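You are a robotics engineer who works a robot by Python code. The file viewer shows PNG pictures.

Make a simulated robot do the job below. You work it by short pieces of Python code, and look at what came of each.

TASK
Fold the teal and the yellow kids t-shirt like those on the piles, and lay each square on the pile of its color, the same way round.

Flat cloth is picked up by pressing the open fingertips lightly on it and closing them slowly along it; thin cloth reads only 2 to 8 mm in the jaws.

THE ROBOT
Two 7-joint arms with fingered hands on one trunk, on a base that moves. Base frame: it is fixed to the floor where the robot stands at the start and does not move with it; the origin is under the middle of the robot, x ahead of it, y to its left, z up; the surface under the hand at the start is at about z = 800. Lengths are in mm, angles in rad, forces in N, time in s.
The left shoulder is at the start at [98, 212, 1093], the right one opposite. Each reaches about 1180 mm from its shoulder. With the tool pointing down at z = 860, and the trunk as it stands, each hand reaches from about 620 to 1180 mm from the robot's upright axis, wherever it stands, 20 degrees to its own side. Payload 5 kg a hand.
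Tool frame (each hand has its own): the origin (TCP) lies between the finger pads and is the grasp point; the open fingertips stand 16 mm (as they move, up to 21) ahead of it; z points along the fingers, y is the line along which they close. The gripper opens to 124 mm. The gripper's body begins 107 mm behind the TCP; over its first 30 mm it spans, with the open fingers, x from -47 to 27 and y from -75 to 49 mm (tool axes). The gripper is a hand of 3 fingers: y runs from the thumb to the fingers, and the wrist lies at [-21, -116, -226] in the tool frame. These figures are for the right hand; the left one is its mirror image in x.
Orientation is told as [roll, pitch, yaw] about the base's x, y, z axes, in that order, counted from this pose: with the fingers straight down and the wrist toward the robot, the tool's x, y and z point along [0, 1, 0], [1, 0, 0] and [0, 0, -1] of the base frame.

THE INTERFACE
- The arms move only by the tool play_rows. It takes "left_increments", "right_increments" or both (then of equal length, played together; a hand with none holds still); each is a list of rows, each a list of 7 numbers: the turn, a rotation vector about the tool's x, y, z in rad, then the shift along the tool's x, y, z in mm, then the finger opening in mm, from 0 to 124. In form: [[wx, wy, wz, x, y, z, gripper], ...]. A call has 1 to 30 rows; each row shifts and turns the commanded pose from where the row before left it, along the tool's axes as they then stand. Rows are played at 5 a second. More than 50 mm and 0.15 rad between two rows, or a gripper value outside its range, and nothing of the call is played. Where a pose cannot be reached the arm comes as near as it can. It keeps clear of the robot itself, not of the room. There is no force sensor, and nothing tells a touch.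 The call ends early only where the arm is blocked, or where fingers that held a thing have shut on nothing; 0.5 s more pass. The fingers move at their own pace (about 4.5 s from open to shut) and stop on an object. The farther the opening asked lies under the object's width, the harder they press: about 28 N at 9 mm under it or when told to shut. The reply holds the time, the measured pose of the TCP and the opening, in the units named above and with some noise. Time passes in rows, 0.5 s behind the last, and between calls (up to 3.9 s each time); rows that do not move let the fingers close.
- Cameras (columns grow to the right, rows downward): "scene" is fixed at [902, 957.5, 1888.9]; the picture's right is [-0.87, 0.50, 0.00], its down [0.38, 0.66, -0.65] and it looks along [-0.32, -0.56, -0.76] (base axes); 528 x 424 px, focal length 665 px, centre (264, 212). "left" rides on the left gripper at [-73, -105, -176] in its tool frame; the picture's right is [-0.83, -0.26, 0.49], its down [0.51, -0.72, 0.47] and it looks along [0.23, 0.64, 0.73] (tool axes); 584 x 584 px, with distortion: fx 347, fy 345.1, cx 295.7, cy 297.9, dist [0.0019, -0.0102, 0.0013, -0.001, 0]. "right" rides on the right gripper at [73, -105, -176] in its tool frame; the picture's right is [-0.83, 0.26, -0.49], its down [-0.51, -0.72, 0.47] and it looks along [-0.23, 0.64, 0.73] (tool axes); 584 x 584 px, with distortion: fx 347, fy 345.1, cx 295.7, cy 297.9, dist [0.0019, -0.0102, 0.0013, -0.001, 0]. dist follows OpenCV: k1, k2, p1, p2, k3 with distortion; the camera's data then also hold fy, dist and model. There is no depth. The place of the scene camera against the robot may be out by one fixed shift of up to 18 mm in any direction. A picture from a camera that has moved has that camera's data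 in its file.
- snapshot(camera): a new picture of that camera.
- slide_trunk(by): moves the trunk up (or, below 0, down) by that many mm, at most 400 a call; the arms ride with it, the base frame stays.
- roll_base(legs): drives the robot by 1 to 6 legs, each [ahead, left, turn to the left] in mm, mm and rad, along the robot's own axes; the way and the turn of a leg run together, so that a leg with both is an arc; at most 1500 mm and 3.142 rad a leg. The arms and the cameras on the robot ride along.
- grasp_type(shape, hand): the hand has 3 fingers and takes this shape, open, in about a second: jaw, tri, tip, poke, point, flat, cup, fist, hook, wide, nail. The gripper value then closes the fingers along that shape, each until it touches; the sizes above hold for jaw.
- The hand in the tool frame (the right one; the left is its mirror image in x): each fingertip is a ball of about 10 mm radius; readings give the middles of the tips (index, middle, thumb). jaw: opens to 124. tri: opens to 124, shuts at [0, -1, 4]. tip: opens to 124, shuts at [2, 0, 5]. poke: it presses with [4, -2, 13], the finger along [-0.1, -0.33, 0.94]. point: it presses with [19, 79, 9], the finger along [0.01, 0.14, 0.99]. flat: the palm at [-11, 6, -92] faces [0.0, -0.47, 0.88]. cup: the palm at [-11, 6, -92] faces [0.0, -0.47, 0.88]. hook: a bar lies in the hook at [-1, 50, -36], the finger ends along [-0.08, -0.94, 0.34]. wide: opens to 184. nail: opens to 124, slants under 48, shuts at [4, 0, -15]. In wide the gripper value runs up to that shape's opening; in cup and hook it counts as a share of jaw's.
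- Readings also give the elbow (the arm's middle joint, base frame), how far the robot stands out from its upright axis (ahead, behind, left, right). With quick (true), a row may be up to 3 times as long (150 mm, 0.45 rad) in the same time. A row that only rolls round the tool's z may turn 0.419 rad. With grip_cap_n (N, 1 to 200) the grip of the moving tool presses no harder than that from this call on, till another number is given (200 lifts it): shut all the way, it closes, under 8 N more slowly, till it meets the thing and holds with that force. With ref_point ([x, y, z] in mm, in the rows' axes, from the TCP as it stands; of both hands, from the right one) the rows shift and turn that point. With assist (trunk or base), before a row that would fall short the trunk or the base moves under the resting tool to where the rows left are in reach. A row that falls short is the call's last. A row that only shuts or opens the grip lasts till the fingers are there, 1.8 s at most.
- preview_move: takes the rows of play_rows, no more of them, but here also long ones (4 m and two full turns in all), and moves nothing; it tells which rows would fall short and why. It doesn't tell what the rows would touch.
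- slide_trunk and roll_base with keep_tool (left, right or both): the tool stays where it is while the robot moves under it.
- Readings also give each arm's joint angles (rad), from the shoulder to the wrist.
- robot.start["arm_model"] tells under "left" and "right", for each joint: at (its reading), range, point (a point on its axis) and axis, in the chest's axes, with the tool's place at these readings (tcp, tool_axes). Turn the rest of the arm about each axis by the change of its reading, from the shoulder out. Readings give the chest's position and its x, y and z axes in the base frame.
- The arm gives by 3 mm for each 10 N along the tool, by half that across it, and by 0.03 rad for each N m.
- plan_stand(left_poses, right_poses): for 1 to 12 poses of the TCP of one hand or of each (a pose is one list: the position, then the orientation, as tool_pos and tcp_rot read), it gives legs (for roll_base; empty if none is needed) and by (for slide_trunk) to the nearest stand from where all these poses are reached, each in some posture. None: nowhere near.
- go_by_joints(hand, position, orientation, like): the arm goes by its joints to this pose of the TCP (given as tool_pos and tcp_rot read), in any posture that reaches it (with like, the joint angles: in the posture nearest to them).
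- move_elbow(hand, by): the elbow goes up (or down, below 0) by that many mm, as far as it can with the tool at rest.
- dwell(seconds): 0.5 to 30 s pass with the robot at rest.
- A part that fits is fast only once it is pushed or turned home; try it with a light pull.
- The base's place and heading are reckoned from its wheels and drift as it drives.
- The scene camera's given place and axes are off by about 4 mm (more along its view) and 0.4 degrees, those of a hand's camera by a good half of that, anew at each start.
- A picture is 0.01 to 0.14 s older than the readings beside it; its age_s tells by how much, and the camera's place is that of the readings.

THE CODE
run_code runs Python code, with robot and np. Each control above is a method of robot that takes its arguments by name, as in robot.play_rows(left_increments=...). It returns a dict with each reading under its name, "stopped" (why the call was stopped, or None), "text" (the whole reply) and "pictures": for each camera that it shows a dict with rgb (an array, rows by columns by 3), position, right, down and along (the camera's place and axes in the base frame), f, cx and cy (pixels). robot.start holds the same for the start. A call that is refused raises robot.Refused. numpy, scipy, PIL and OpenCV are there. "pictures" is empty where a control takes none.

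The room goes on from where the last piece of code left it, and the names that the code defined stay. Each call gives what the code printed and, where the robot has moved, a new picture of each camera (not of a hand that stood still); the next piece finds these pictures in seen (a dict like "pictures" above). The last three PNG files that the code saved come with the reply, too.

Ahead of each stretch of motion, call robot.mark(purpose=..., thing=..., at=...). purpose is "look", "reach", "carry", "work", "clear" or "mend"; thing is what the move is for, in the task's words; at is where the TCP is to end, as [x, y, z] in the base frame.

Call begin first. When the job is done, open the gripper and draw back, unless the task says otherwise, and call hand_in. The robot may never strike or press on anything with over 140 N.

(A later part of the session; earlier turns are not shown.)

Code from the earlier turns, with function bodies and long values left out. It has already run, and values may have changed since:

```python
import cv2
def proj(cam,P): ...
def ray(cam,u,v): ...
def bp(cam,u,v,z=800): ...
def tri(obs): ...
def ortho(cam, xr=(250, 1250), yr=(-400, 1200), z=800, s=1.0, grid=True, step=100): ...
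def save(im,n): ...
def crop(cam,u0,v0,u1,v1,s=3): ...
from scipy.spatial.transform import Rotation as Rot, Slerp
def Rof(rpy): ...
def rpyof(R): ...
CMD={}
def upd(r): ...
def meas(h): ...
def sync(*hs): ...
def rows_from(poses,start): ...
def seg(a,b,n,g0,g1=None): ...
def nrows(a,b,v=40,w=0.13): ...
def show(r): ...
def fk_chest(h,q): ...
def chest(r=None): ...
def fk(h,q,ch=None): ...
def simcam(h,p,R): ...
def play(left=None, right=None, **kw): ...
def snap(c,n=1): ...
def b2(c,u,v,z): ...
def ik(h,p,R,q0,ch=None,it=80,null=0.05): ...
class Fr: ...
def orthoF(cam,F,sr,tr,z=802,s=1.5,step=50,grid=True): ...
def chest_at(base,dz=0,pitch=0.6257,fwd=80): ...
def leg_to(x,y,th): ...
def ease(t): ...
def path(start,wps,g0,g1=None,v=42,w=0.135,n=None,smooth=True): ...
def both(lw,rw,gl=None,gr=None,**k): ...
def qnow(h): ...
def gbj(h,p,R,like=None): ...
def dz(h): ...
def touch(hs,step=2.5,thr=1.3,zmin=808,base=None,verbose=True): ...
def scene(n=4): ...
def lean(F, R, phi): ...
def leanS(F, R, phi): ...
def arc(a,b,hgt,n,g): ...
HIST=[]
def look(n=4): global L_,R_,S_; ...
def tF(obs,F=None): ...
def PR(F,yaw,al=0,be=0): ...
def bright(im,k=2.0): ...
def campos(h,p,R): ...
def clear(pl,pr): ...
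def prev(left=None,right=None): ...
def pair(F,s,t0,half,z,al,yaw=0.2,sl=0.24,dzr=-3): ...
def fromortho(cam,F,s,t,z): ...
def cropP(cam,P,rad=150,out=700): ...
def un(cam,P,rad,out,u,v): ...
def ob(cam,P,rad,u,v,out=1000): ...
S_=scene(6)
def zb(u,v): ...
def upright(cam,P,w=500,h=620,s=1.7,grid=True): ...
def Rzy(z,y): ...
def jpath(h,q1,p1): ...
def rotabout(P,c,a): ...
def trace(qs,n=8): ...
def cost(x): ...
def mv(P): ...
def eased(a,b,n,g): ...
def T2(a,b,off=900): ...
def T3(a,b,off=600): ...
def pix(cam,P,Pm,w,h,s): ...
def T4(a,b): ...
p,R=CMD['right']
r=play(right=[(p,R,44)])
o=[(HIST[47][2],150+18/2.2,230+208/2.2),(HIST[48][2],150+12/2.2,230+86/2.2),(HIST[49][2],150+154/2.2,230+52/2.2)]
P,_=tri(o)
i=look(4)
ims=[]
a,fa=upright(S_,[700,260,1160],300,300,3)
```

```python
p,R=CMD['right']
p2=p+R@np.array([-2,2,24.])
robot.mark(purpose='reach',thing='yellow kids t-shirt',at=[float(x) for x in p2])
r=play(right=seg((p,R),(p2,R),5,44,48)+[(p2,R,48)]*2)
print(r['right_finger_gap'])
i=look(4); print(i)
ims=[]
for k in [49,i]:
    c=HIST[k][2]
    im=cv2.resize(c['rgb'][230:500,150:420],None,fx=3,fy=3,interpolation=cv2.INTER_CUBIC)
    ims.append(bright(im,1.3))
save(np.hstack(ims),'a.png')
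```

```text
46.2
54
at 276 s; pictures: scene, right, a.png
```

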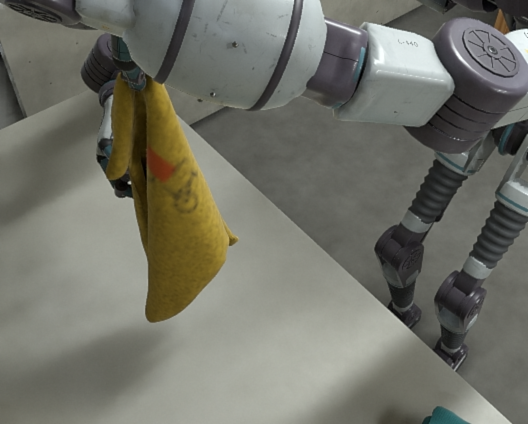

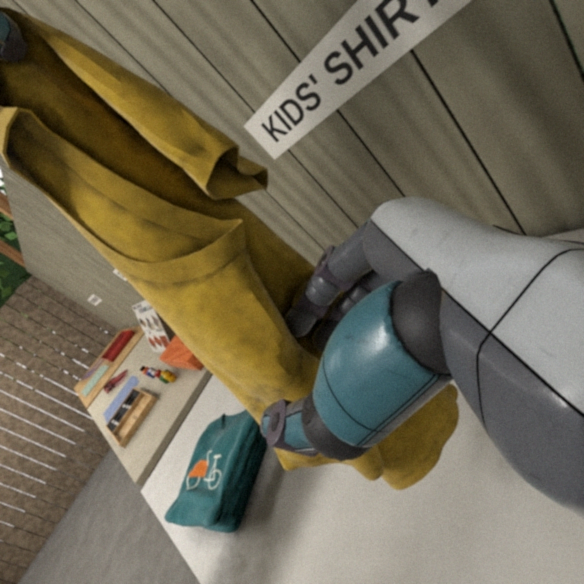

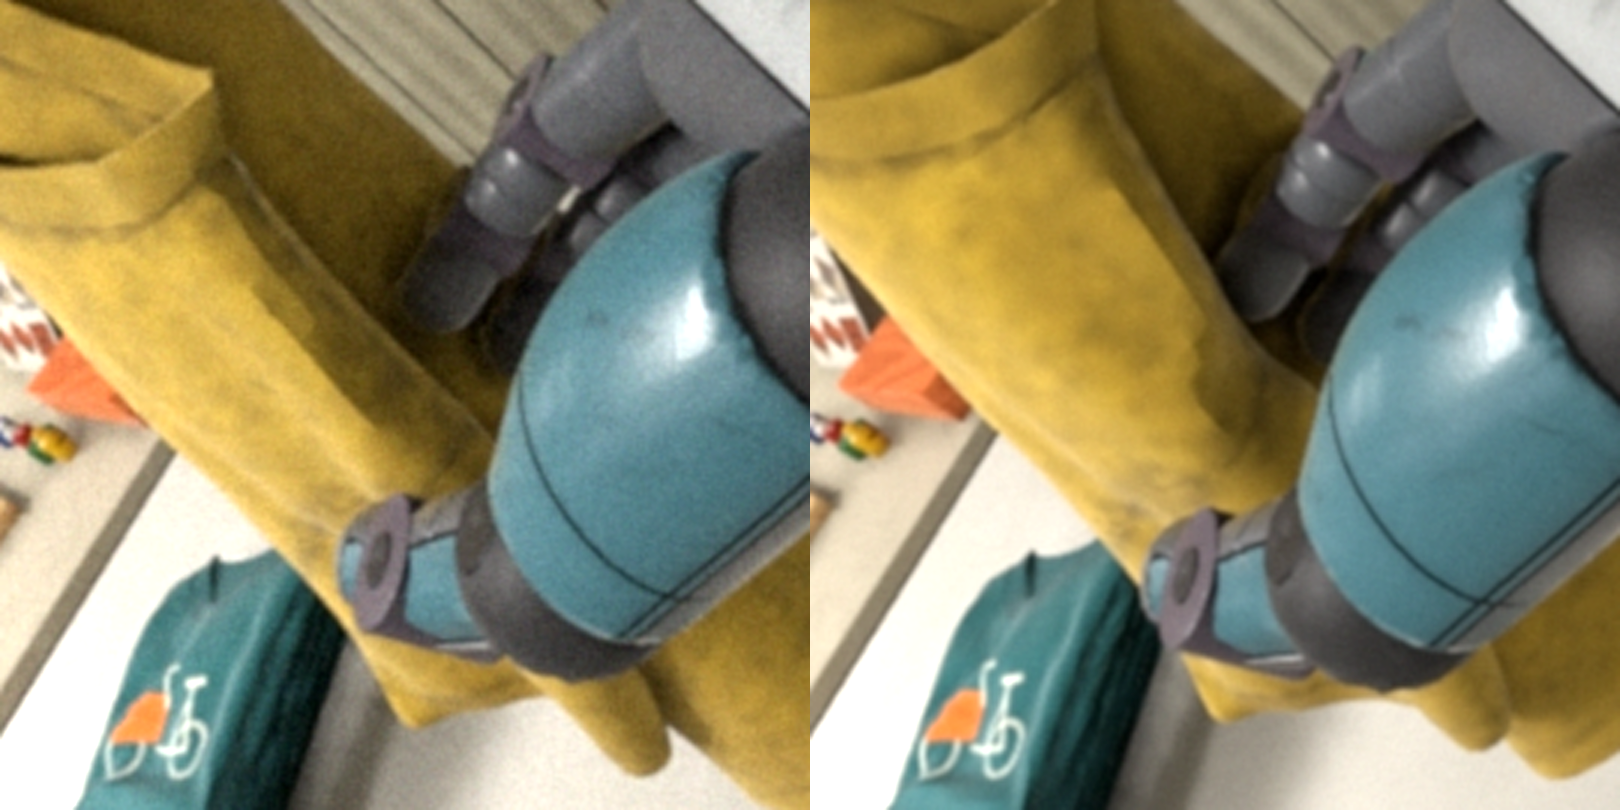

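```python
c=R_
p,R=CMD['right']
im=bright(cv2.resize(c['rgb'][180:480,150:450],None,fx=4,fy=4,interpolation=cv2.INTER_CUBIC),1.6)
def mk(P,col,t=''):
    u,v=proj(c,np.array(P,float)); q=(int((u-150+.5)*4),int((v-180+.5)*4)); cv2.circle(im,q,5,col,2); cv2.putText(im,t,(q[0]+6,q[1]),0,0.6,col,2)
mk([723.5,254.3,1243.2],(255,0,0),'N1'); mk([703,254,1151],(255,0,0),'seam')
mk(p,(0,0,255),'tcp'); mk(p+R@[8,34,7],(0,255,0),'i'); mk(p+R@[-16,34,7],(0,255,0),'m'); mk(p+R@[0,-34,6],(0,255,0),'t')
save(im,'a.png')
print(R.T@(np.array([703,254,1151])-p))
```

```text
[-10.12012737   2.4475279  -25.30461031]
at 276 s; pictures: a.png
```

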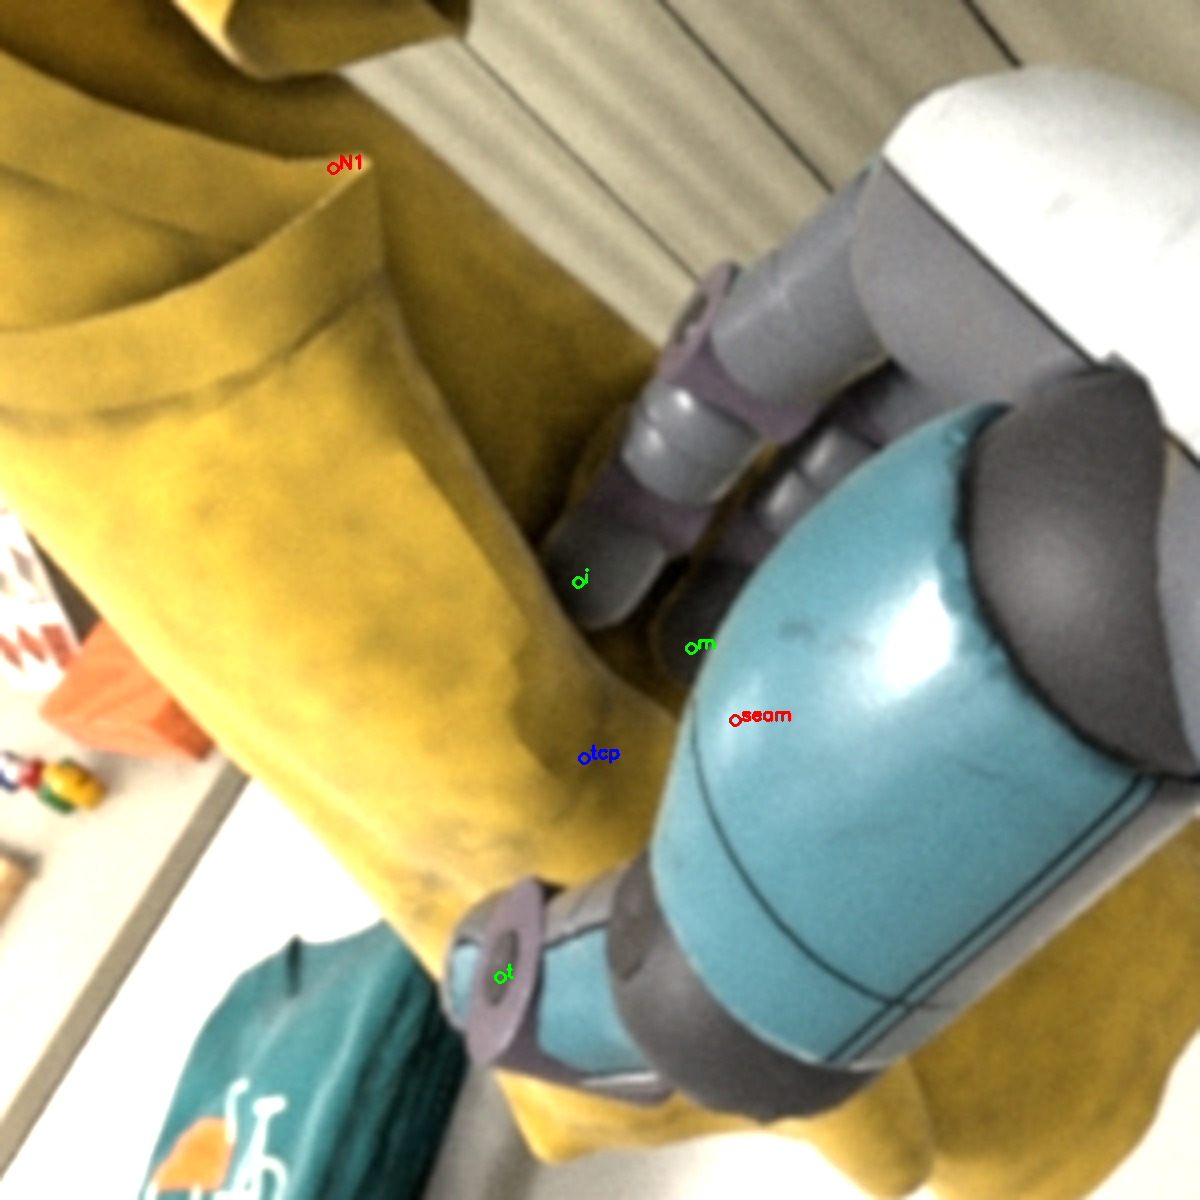

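```python
p,R=CMD['right']
robot.mark(purpose='reach',thing='yellow kids t-shirt',at=[float(x) for x in p])
r=play(right=[(p,R,0),(p,R,0)])
print(r['right_finger_gap'],r['left_finger_gap'],r['stopped'])
i=look(4); print(i)
save(bright(cv2.resize(R_['rgb'][180:480,150:450],None,fx=3,fy=3,interpolation=cv2.INTER_CUBIC),1.5),'a.png')
```

```text
0.0 3.7 None
55
at 281 s; pictures: scene, right, a.png
```

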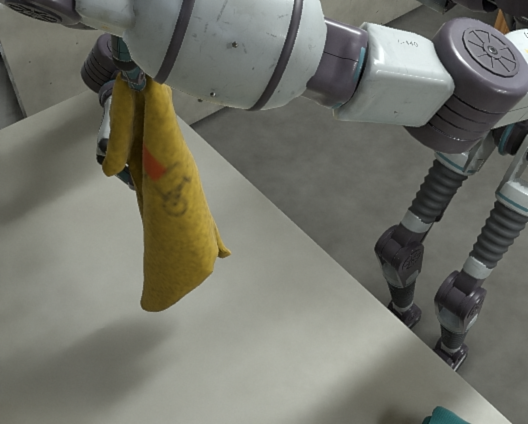

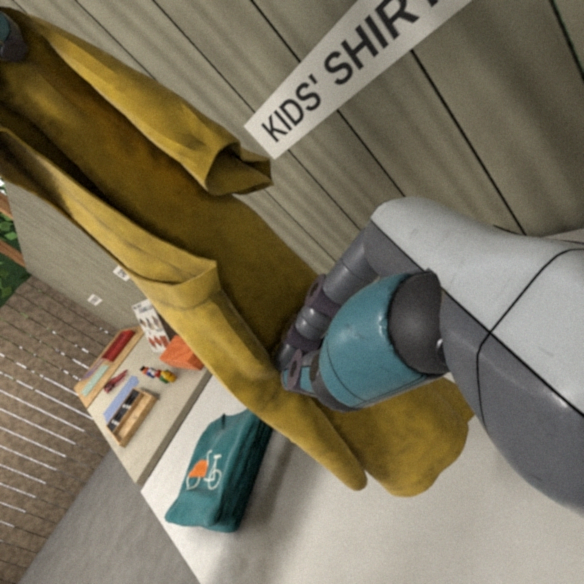

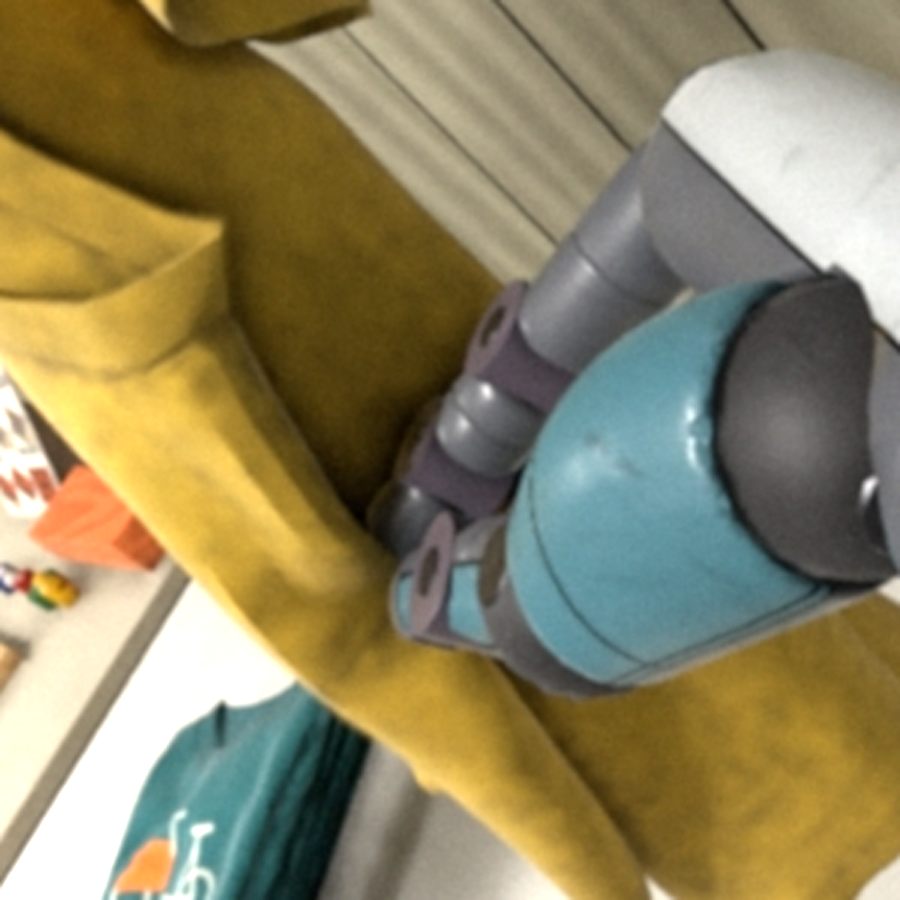

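```python
am=robot.start['arm_model']['right']
print([ (j['range']) for j in am['joints']] if 'joints' in am else am)
p,R=CMD['right']
for hd in [130,140,150,160]:
  for dip in [0.25,0.5]:
    a=np.radians(hd); z=np.array([np.cos(a)*np.cos(dip),np.sin(a)*np.cos(dip),-np.sin(dip)]); y=np.array([np.sin(a),-np.cos(a),0])
    Rn=Rzy(z,y); E=np.array([703,254,1155.])
    ps=path((p,R),[(E-25*z,Rn),(E+35*z,Rn)],0,60)
    print(hd,dip,prev(right=ps)[:300], clear([CMD['left']+(0,)],ps))
```

```text
{'at': [2.52497, 0.38118, -1.38562, 1.86733, 1.29852, -1.71304, 1.43676], 'range': [[-1.15192, 2.96706], [-0.40143, 2.56563], [-2.56563, 2.56563], [0.03491, 2.51327], [-2.86234, 2.86234], [-2.00713, 2.00713], [-3.00197, 3.00197]], 'point': [[20.0, -128.0, 0.0], [20.0, -211.7, 0.0], [97.0, -265.1, 108.7], [279.0, -356.9, 376.8], [284.2, -221.5, 430.5], [254.7, 73.2, 480.3], [307.4, 73.2, 464.4]], 'axis': [[0.0, -1.0, 0.0], [0.8158, 0.0, -0.5783], [0.5368, -0.372, 0.7573], [-0.8415, -0.1709, 0.5126], [-0.0983, 0.9813, 0.1658], [0.2854, -0.1318, 0.9493], [0.9577, 0.0, -0.2879]], 'slides': [False, False, False, False, False, False, False], 'tcp': [481.5, 94.5, 366.9], 'tool_axes': [[-0.0006, 1.0, -0.0018], [0.8063, 0.0015, 0.5916], [0.5916, -0.0011, -0.8063]]}
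130 0.25 every row is in reach 172
130 0.5 every row is in reach 155
140 0.25 every row is in reach 170
140 0.5 every row is in reach 153
150 0.25 every row is in reach 168
150 0.5 every row is in reach 150
160 0.25 every row is in reach 165
160 0.5 every row is in reach 145
at 282 s; pictures: scene
```

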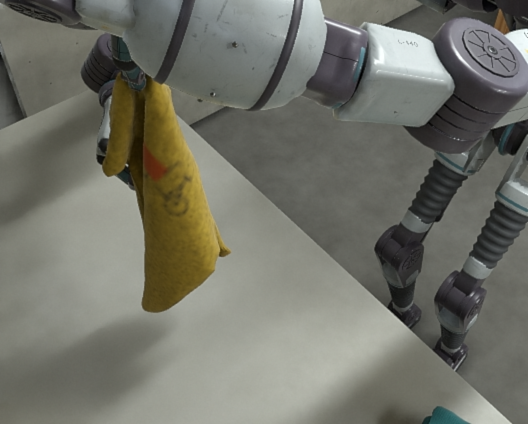

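```python
def RH(hd,dip):
    a=np.radians(hd); z=np.array([np.cos(a)*np.cos(dip),np.sin(a)*np.cos(dip),-np.sin(dip)]); y=np.array([np.sin(a),-np.cos(a),0])
    return Rzy(z,y)
p,R=CMD['right']; Rn=RH(147,0.25); E=np.array([703,254,1158.])
p2=E-48*Rn[:,2]
print(p,p2)
robot.mark(purpose='mend',thing='yellow kids t-shirt',at=[float(x) for x in p2])
ps=path((p,R),[(E-15*R[:,2],RH(128,0.25)),(p2,Rn)],0,66,v=14,w=0.07)
print(len(ps))
r=play(right=ps)
r=upd(robot.dwell(seconds=3))
print(r['right_finger_gap'],r['left_finger_gap'],r['stopped'],qnow('right'))
i=look(4); print(i)
save(bright(cv2.resize(R_['rgb'][150:500,100:450],None,fx=3,fy=3,interpolation=cv2.INTER_CUBIC),1.4),'a.png')
```

```text
[ 688.82638694  277.15543853 1154.41541111] [ 742.00471989  228.67003873 1169.87539004]
8
63.6 3.7 None [ 1.379  0.766 -0.691  1.197  2.375 -1.545  0.093]
56
at 287 s; pictures: scene, right, a.png
```

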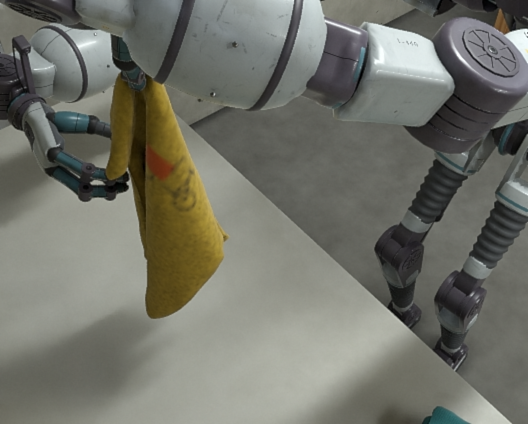

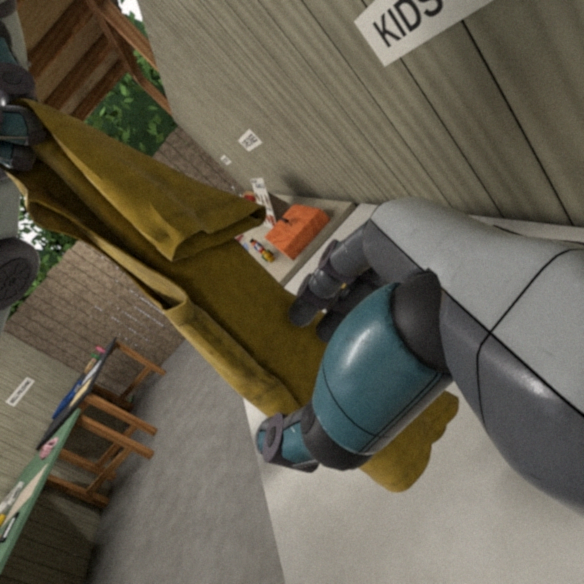

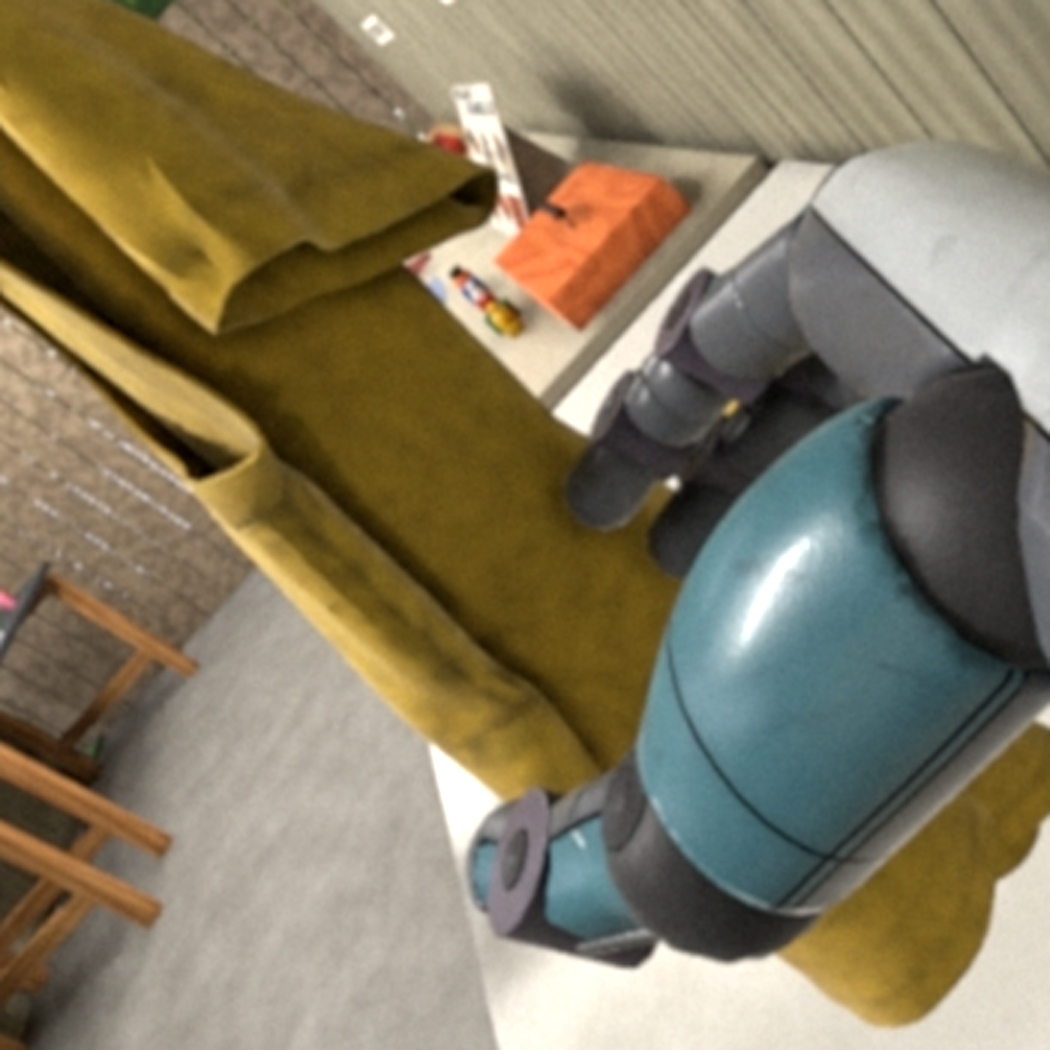

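```python
c=R_; print(c['position'])
f=lambda x,y:(c,100+x/3-.33,150+y/3-.33)
g=lambda k,x,y:(HIST[k][2],150+x/2.2,230+y/2.2)
N=tri([f(262,445),g(49,154,52)]); print('N1',N, tri([f(262,445),g(48,12,86)]), tri([f(262,445),g(47,18,208)]))
for nm,(x,y) in dict(seamback=(533,688),seammid=(497,725),seamfront=(455,760)).items():
    print(nm,tri([f(x,y),g(48,211,272)]),tri([f(x,y),g(48,165,320)]),tri([f(x,y),g(48,150,360)]))
ims=[]
for k in [47,48,56]:
    cc=HIST[k][2]
    a,_=upright(cc,[700,262,1170],200,260,3)
    ims.append(bright(a,1.4))
save(np.hstack(ims),'a.png')
```

```text
[ 812.9   56.2 1282.3]
N1 (array([ 722.24748286,  258.5747599 , 1241.89745216]), [0.23975519616424362, 0.23975519616392124]) (array([ 724.4884271 ,  253.0619773 , 1243.38747898]), [0.6620838737906007, 0.6620838737904543]) (array([ 724.71937834,  253.01474966, 1242.79690498]), [0.027265708730230934, 0.02726570873060173])
seamback (array([ 708.54546499,  269.23414667, 1147.26143095]), [0.2244997879397561, 0.22449978794000303]) (array([ 692.02309276,  296.22873987, 1138.72407342]), [8.939171230658864, 8.939171230658804]) (array([ 678.82645244,  319.70705958, 1126.73468191]), [12.200148106337895, 12.20014810633772])
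seammid (array([ 704.30889298,  252.03340325, 1154.55741701]), [2.1631750649517323, 2.163175064951718]) (array([ 688.19257033,  276.8036395 , 1146.74006525]), [5.685238535842432, 5.685238535842459]) (array([ 675.42201483,  297.63220216, 1135.98753732]), [8.4121862568439, 8.41218625684389])
seamfront (array([ 700.37520113,  236.62728929, 1161.7870164 ]), [4.9554926606680825, 4.955492660668249]) (array([ 684.61309622,  259.50858528, 1154.6495893 ]), [2.0694254296822137, 2.0694254296822807]) (array([ 672.24746185,  278.05417338, 1145.03813495]), [4.291688646163794, 4.291688646164087])
at 287 s; pictures: a.png
```

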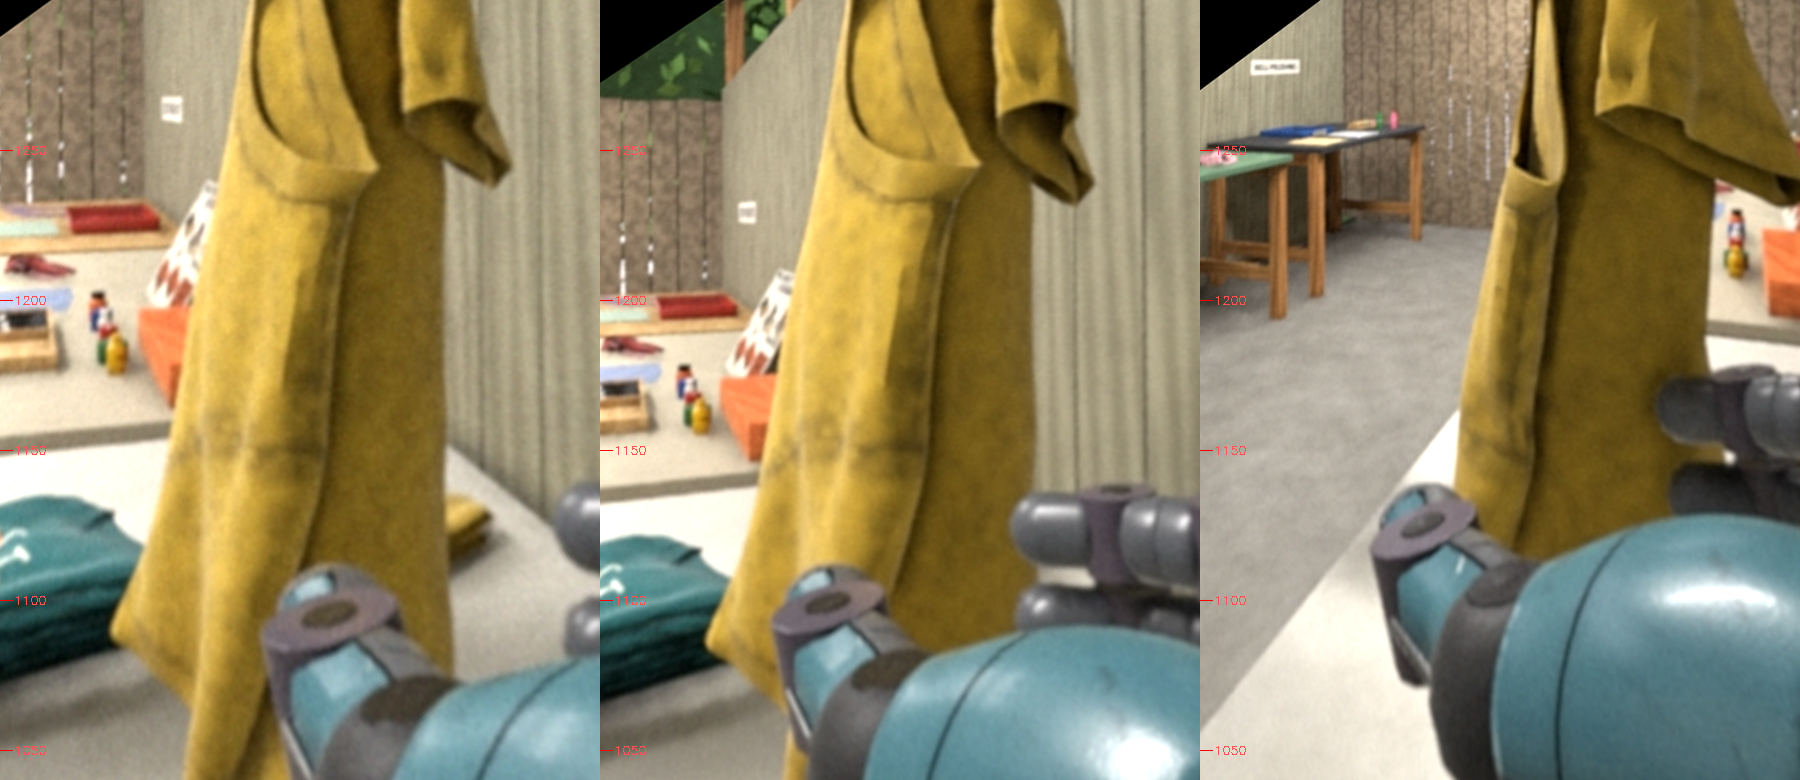

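```python
xs=np.arange(820,560,-0.3); ys=np.arange(420,160,-0.3)
X,Y=np.meshgrid(xs,ys,indexing='ij')
outs=[]
for zz in [1160]:
    W=np.stack([X,Y,np.full_like(X,zz)],-1)
    for cam in [HIST[47][2],HIST[48][2],HIST[56][2],HIST[56][0]]:
        uv=proj(cam,W).astype(np.float32)
        im=bright(cv2.remap(np.ascontiguousarray(cam['rgb']),uv[...,0],uv[...,1],cv2.INTER_CUBIC),1.3).copy()
        for x in range(600,820,50):
            r=int((820-x)/0.3); cv2.line(im,(0,r),(im.shape[1],r),(255,0,0),1); cv2.putText(im,str(x),(2,r-2),0,0.5,(255,0,0),1)
        for y in range(200,420,50):
            cc=int((420-y)/0.3); cv2.line(im,(cc,0),(cc,im.shape[0]),(255,0,0),1); cv2.putText(im,str(y),(cc+2,14),0,0.5,(255,0,0),1)
        outs.append(im)
save(np.vstack([np.hstack(outs[:2]),np.hstack(outs[2:])]),'a.png')
```

```text
at 287 s; pictures: a.png
```

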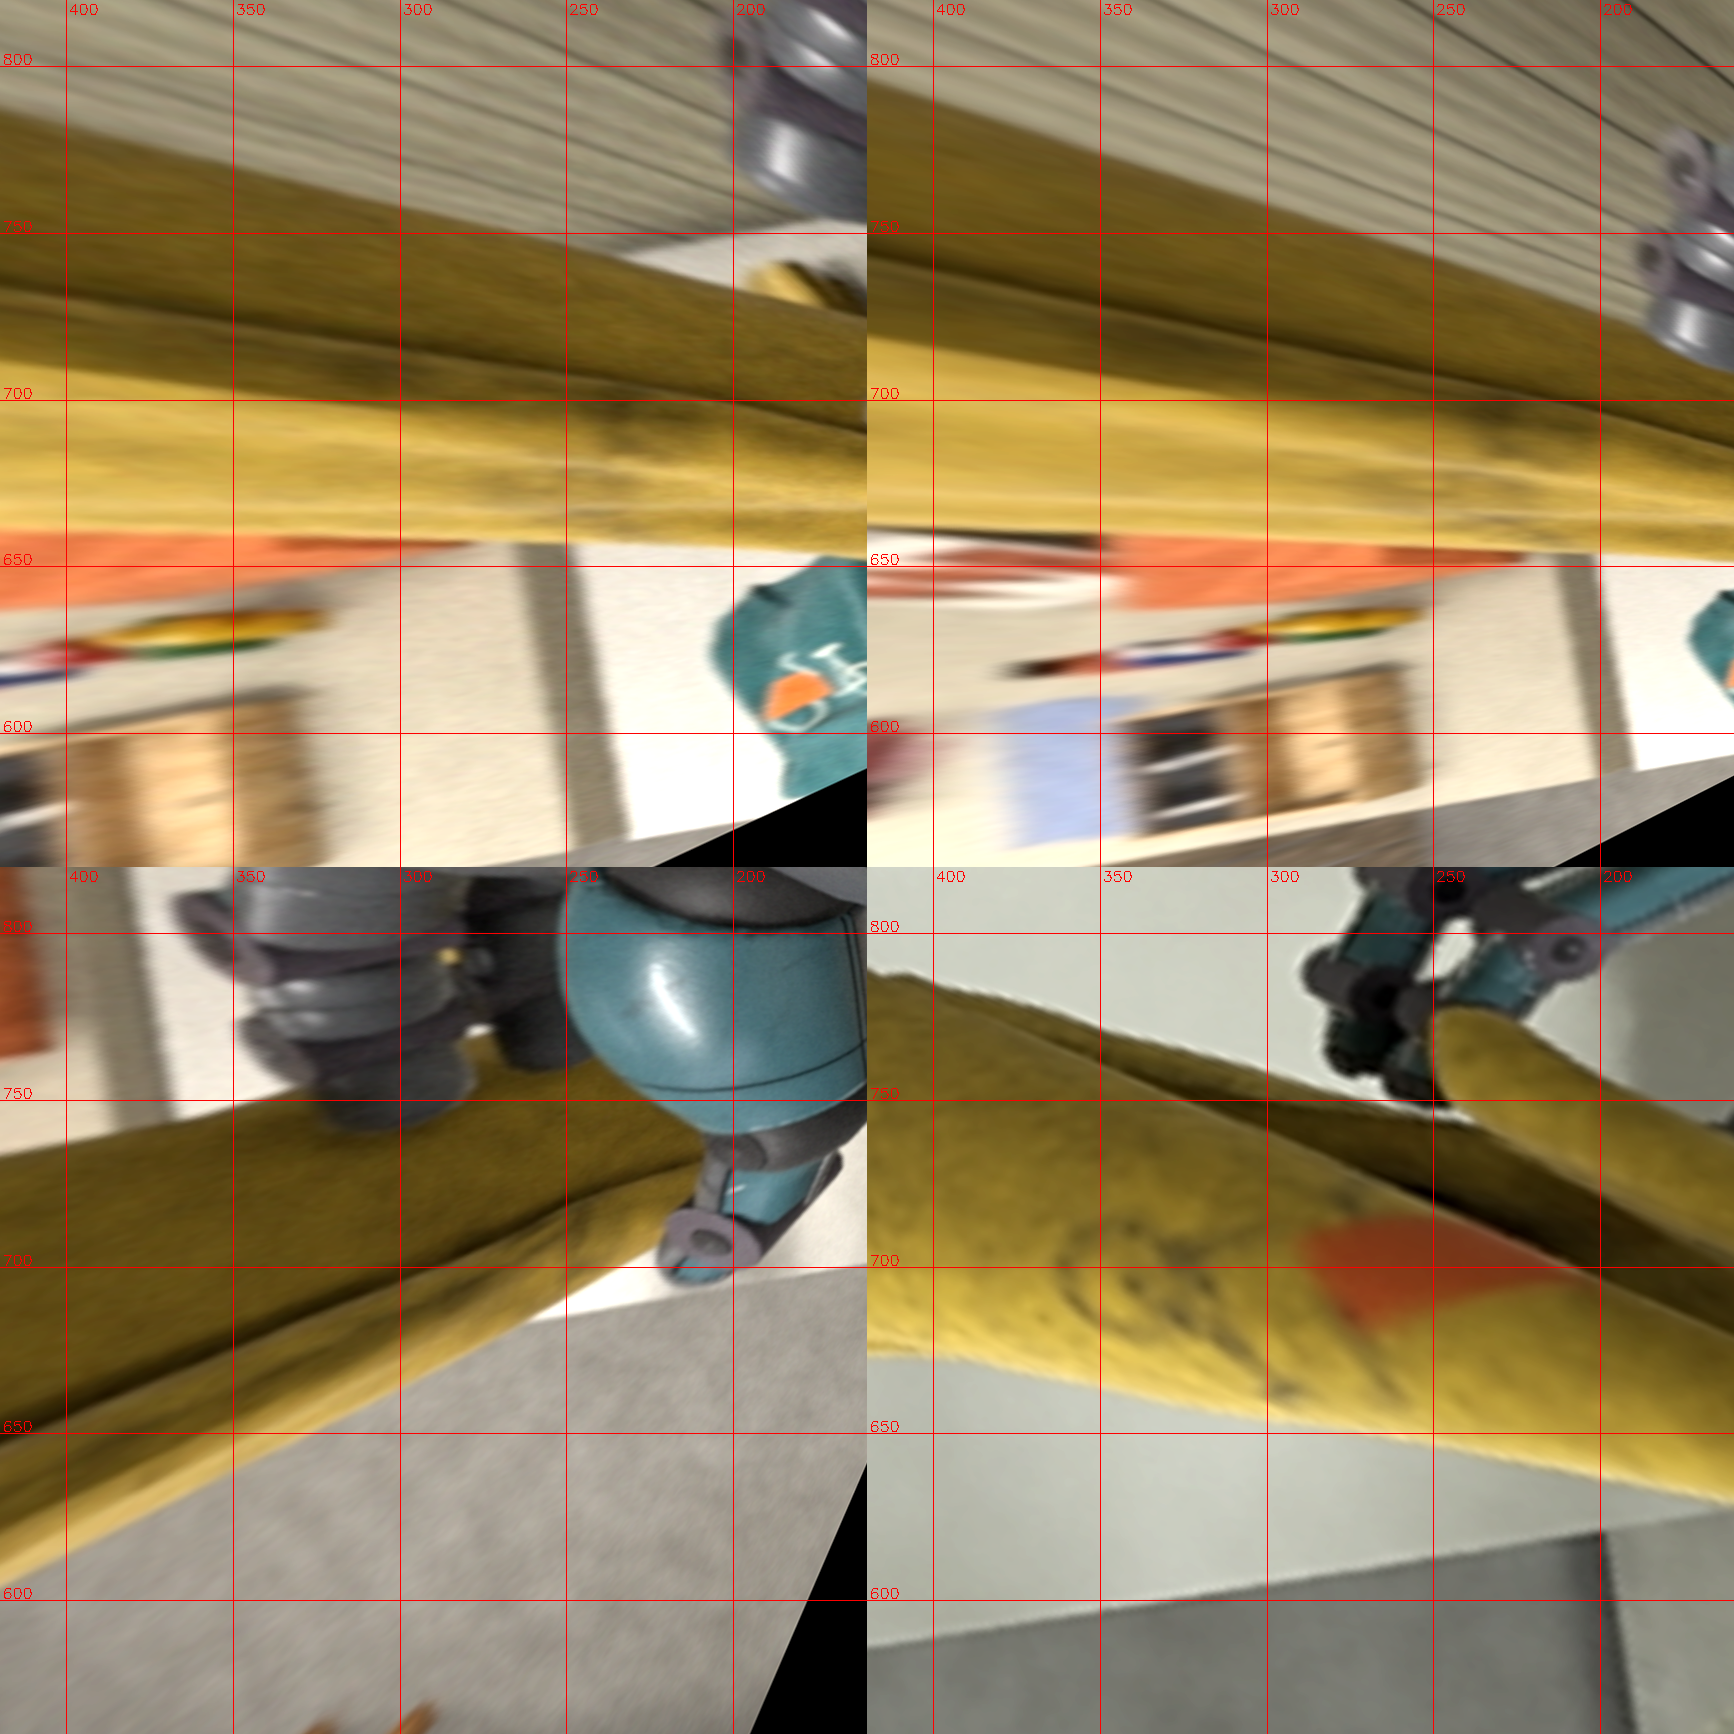

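```python
p,R=CMD['right']
T=np.array([681,281,1153.])
robot.mark(purpose='reach',thing='yellow kids t-shirt',at=[float(x) for x in T])
ps=path((p,R),[(T-45*R[:,2],R),(T,R)],66,52,v=14)
print(len(ps))
r=play(right=ps)
print(r['right_finger_gap'],r['left_finger_gap'],r['stopped'],qnow('right'))
i=look(4); print(i)
c=R_; p,R=CMD['right']
im=bright(cv2.resize(c['rgb'][180:480,150:450],None,fx=3.5,fy=3.5,interpolation=cv2.INTER_CUBIC),1.5)
def mk(P,col,t=''):
    u,v=proj(c,np.array(P,float)); q=(int((u-150+.5)*3.5),int((v-180+.5)*3.5)); cv2.circle(im,q,5,col,2); cv2.putText(im,t,(q[0]+6,q[1]),0,0.6,col,2)
mk([723.5,255,1243],(255,0,0),'N1'); mk([708,266,1150],(255,0,0),'seam'); mk([712,262,1190],(255,0,0),'e'); mk(p,(0,0,255),'tcp')
save(im,'a.png')
```

```text
6
52.2 3.7 None [ 1.276  0.806 -0.695  1.445  2.37  -1.372  0.154]
57
at 290 s; pictures: scene, right, a.png
```

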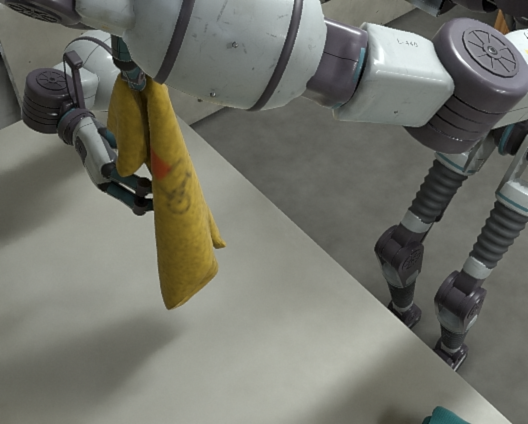

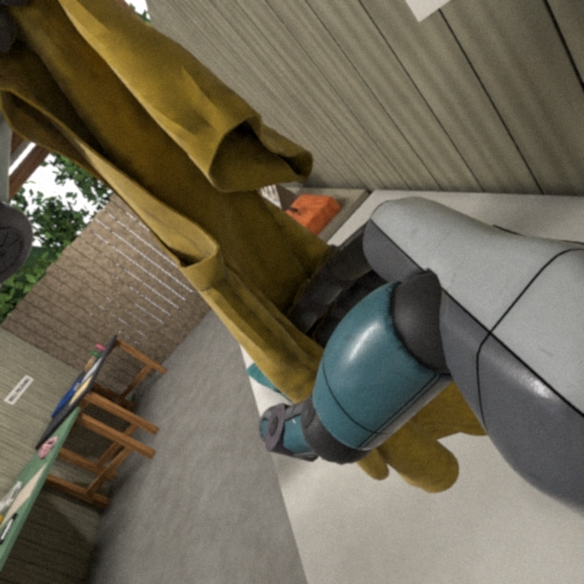

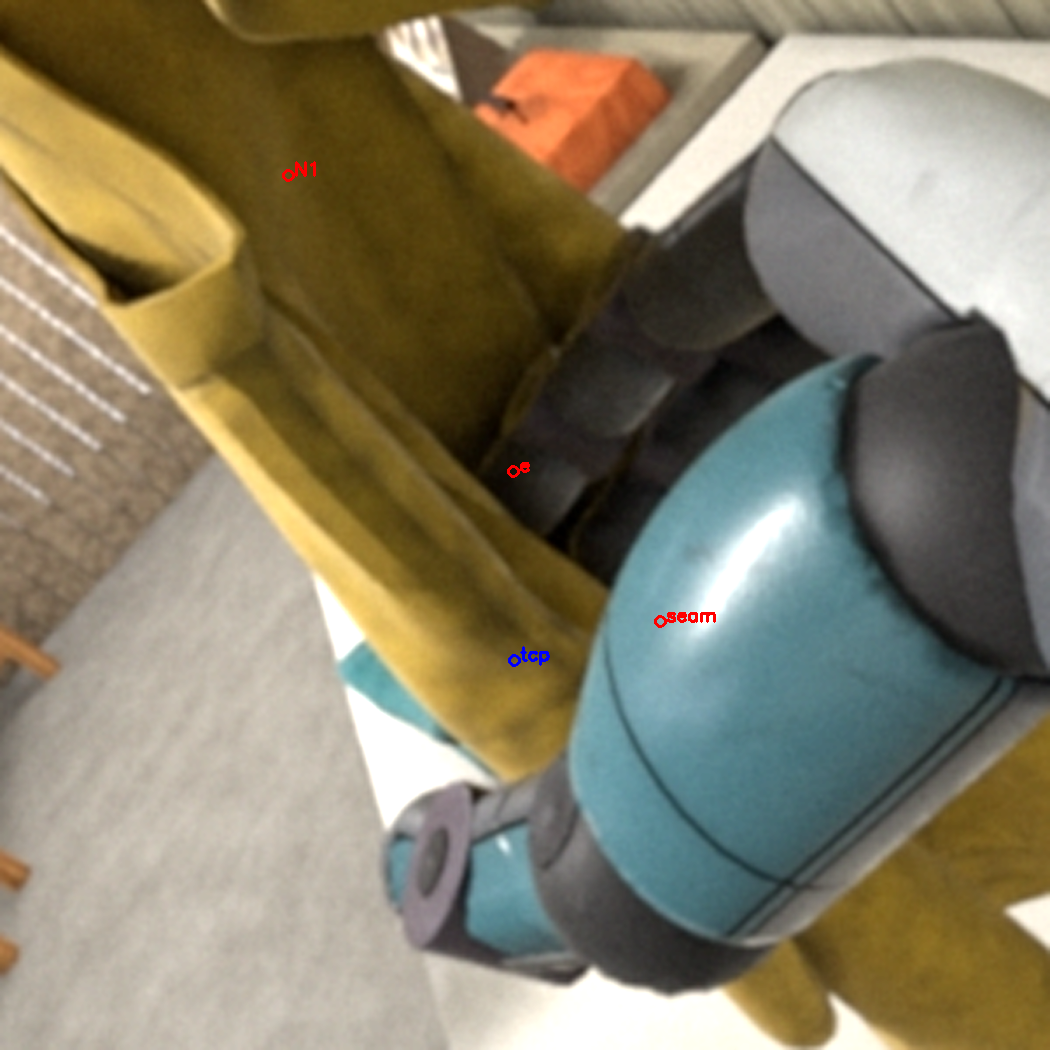

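```python
r=upd(robot.dwell(seconds=1.5))
i=look(4); print(i)
c=R_; p,R=CMD['right']
im=bright(cv2.resize(c['rgb'][180:480,150:450],None,fx=3.5,fy=3.5,interpolation=cv2.INTER_CUBIC),1.5)
mk([723.5,255,1243],(255,0,0),'N1'); mk([708,266,1150],(255,0,0),'seam'); mk(p,(0,0,255),'tcp')
save(im,'a.png')
a,fa=upright(S_,[700,280,1200],300,360,2.6); a2,_=upright(HIST[56][0],[700,280,1200],300,360,2.6)
save(bright(np.hstack([a2,a]),1.4),'b.png')
```

```text
58
at 292 s; pictures: scene, a.png, b.png
```

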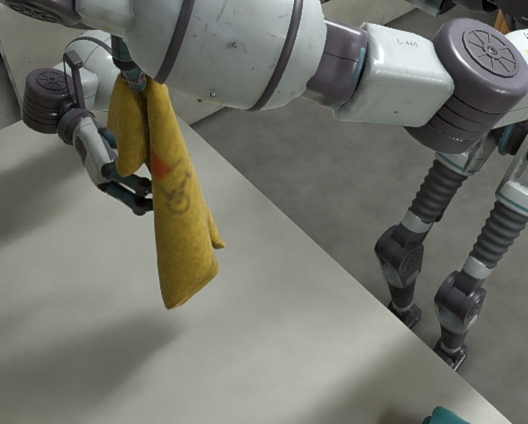

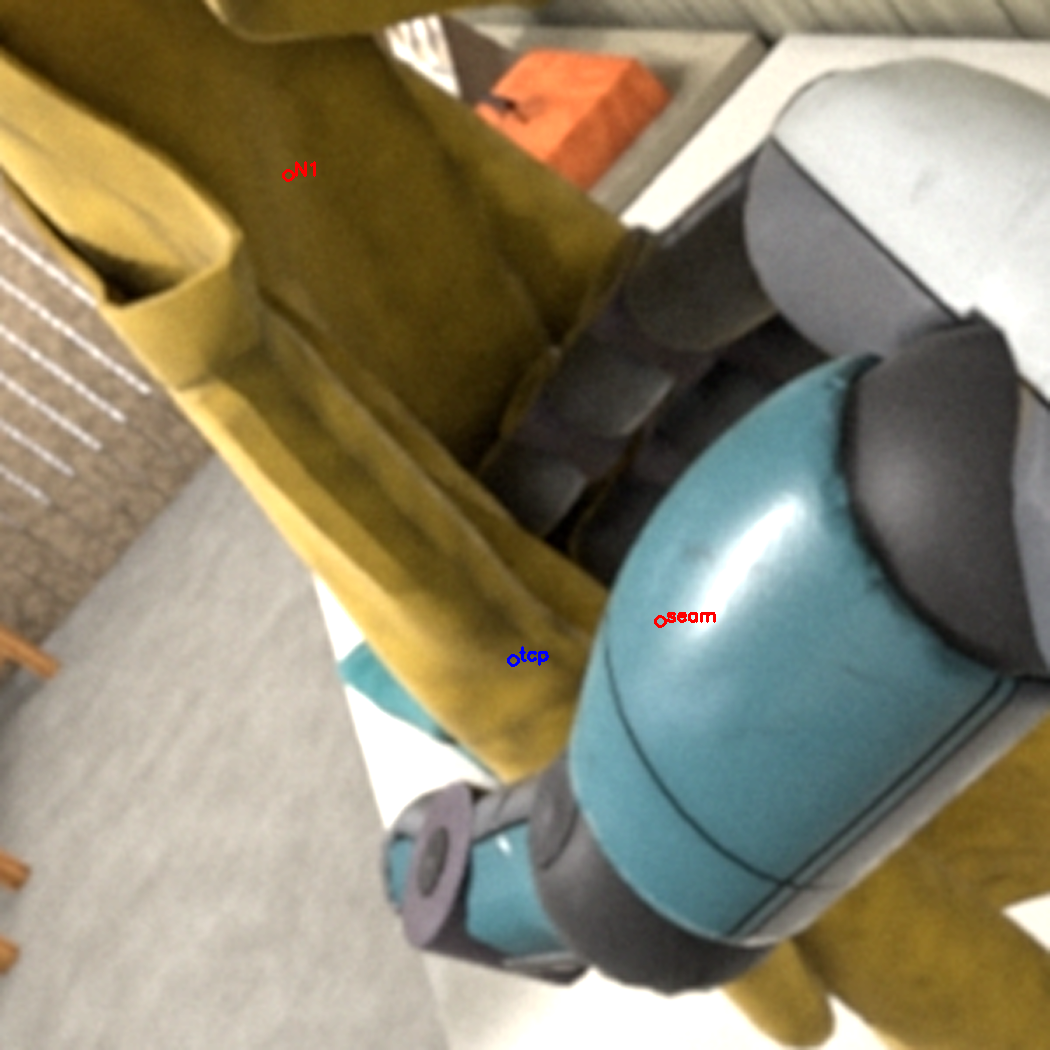

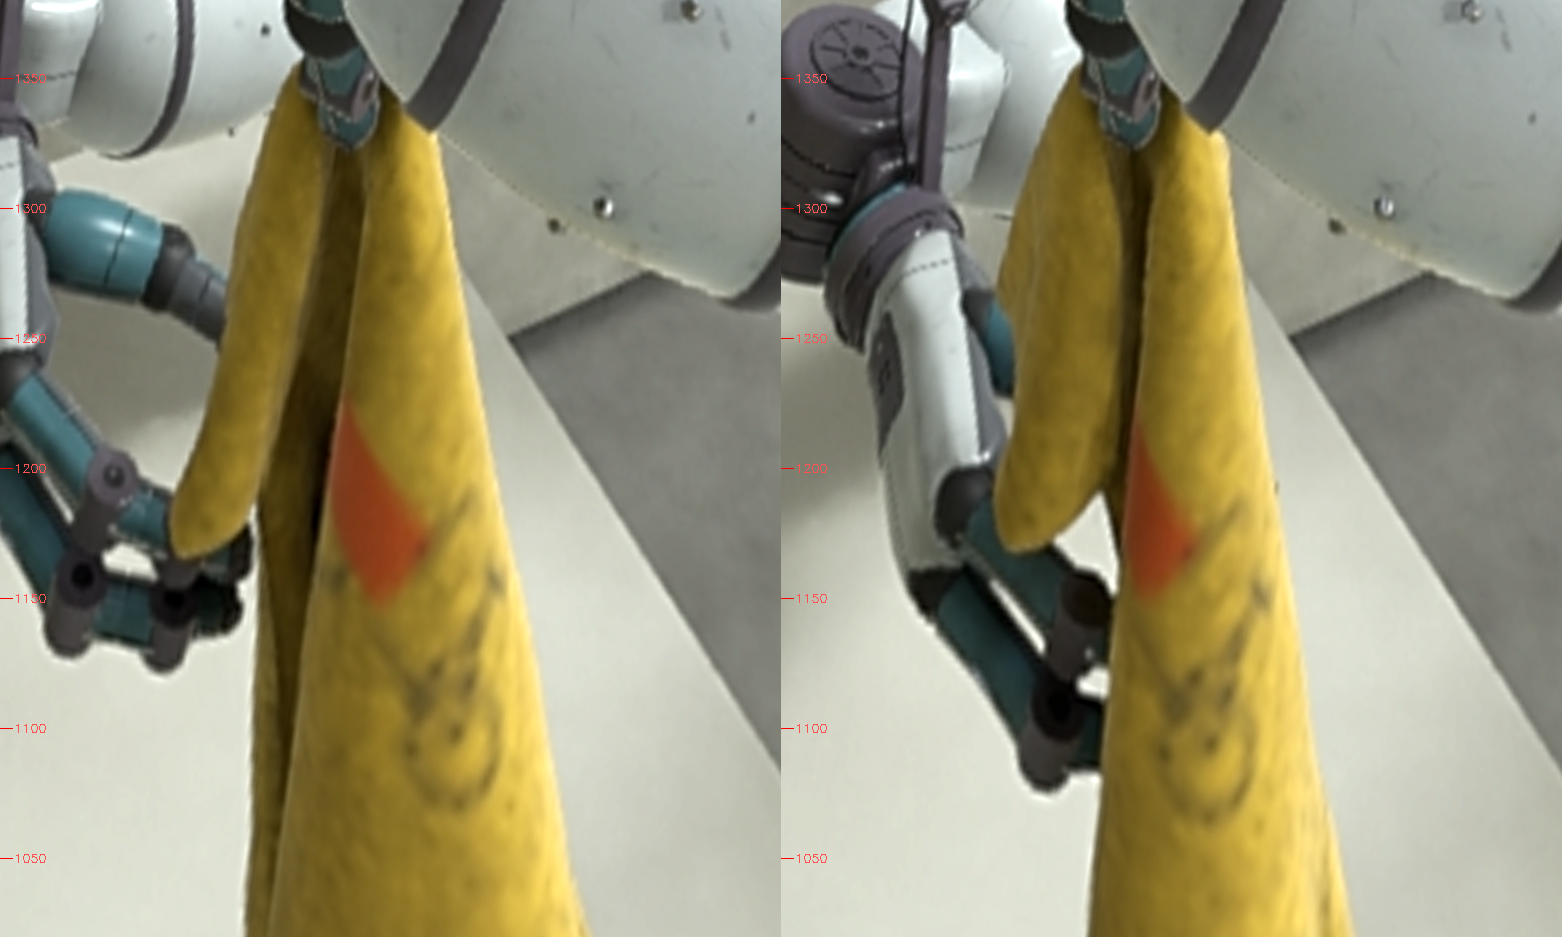

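```python
c=R_; p,R=CMD['right']
px=lambda x,y:(150+x/3.5-.5,180+y/3.5-.5)
def raysph(c,uv,C,rad):
    d=ray(c,*uv); o=c['position']-C; b=o@d; q=b*b-(o@o-rad*rad)
    if q<0: return ('none',c['position']-b*d,np.sqrt(o@o-b*b))
    return [c['position']+(-b-s*np.sqrt(q))*d for s in(1,-1)]
A=np.array([720,310,1380.])
print(raysph(c,px(238,243),A,np.linalg.norm(np.array([723.5,255,1243])-A)))
for zz in [1145,1150,1155,1160]:
    P=bp(c,*px(590,650),zz); print(zz,P,R.T@(P-p), np.linalg.norm(P-A))
print(np.linalg.norm(np.array([708,266,1148])-A))
for t in [140,150,160,170,180]:
    P=c['position']+t*ray(c,*px(238,243)); print(t,P,np.linalg.norm(P-A))
# apparent collar band height
for k,a,b in [(56,(100+262/3,150+445/3),(100+280/3,150+490/3)),(58,px(238,243),px(265,325))]:
    cc=HIST[k][2]; print(k,np.arccos(ray(cc,*a)@ray(cc,*b)),np.linalg.norm(cc['position']-[723.5,255,1243]))
```

```text
[array([ 711.13760983,  262.01447329, 1240.62605241]), array([ 700.19660921,  302.86484121, 1233.83856452])]
1145 [ 691.76478312  279.69455866 1145.        ] [-10.16079154   4.76808586  -7.45710434] 238.62239468855344
1150 [ 694.26004393  272.63450257 1150.        ] [ -6.78528543   0.20604105 -14.44741365] 234.43277445110493
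1155 [ 696.75530475  265.57444647 1155.        ] [ -3.40977932  -4.35600377 -21.43772296] 230.5188618399982
1160 [ 699.25056556  258.51439037 1160.        ] [ -0.03427321  -8.91804858 -28.42803226] 226.89492508294762
236.4402672981064
140 [ 716.4379093   242.22476747 1243.91420857] 152.07075085439197
150 [ 713.88347425  251.76225086 1242.32950918] 149.6068559786135
160 [ 711.3290392   261.29973425 1240.74480979] 147.77993587152707
170 [ 708.77460415  270.83721764 1239.1601104 ] 146.6138040451161
180 [ 706.2201691   280.37470103 1237.57541101] 146.1242814420885
56 0.044559172807690006 221.4910607676978
58 0.06852324247132476 150.86745838649236
at 292 s; pictures: none, as the robot has not moved
```

```python
p,R=CMD['right']
Pf=p+R@np.array([0,10+52/2,6])
R2=RH(117,0.25)
sl=Slerp([0,1],Rot.from_matrix([R,R2]))
ps=[]
for k,g in zip([.17,.37,.58,.79,.93,1],[52,52,52,51,49,46]):
    Rk=sl(k).as_matrix(); ps.append((Pf-Rk@np.array([0,10+g/2,6]),Rk,g))
for g in [41,36,31,26,21,16,11,6,0,0]:
    ps.append((Pf-R2@np.array([0,10+g/2,6])+R2[:,2]*(46-g)*0.08,R2,g))
print(Pf,ps[-1][0],prev(right=ps),clear([CMD['left']+(0,)],ps))
robot.mark(purpose='reach',thing='yellow kids t-shirt',at=[float(x) for x in ps[-1][0]])
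r=play(right=ps)
print(r['right_finger_gap'],r['left_finger_gap'],r['stopped'],qnow('right'))
i=look(4); print(i)
save(bright(cv2.resize(R_['rgb'][180:480,150:450],None,fx=3,fy=3,interpolation=cv2.INTER_CUBIC),1.5),'a.png')
```

```text
[ 695.73141527  314.3583856  1151.51557624] [ 687.84186475  307.8156077  1152.08955343] every row is in reach 161
9.2 3.7 None [ 1.115  1.007 -0.686  1.82   2.161 -0.707  0.459]
59
at 297 s; pictures: scene, right, a.png
```

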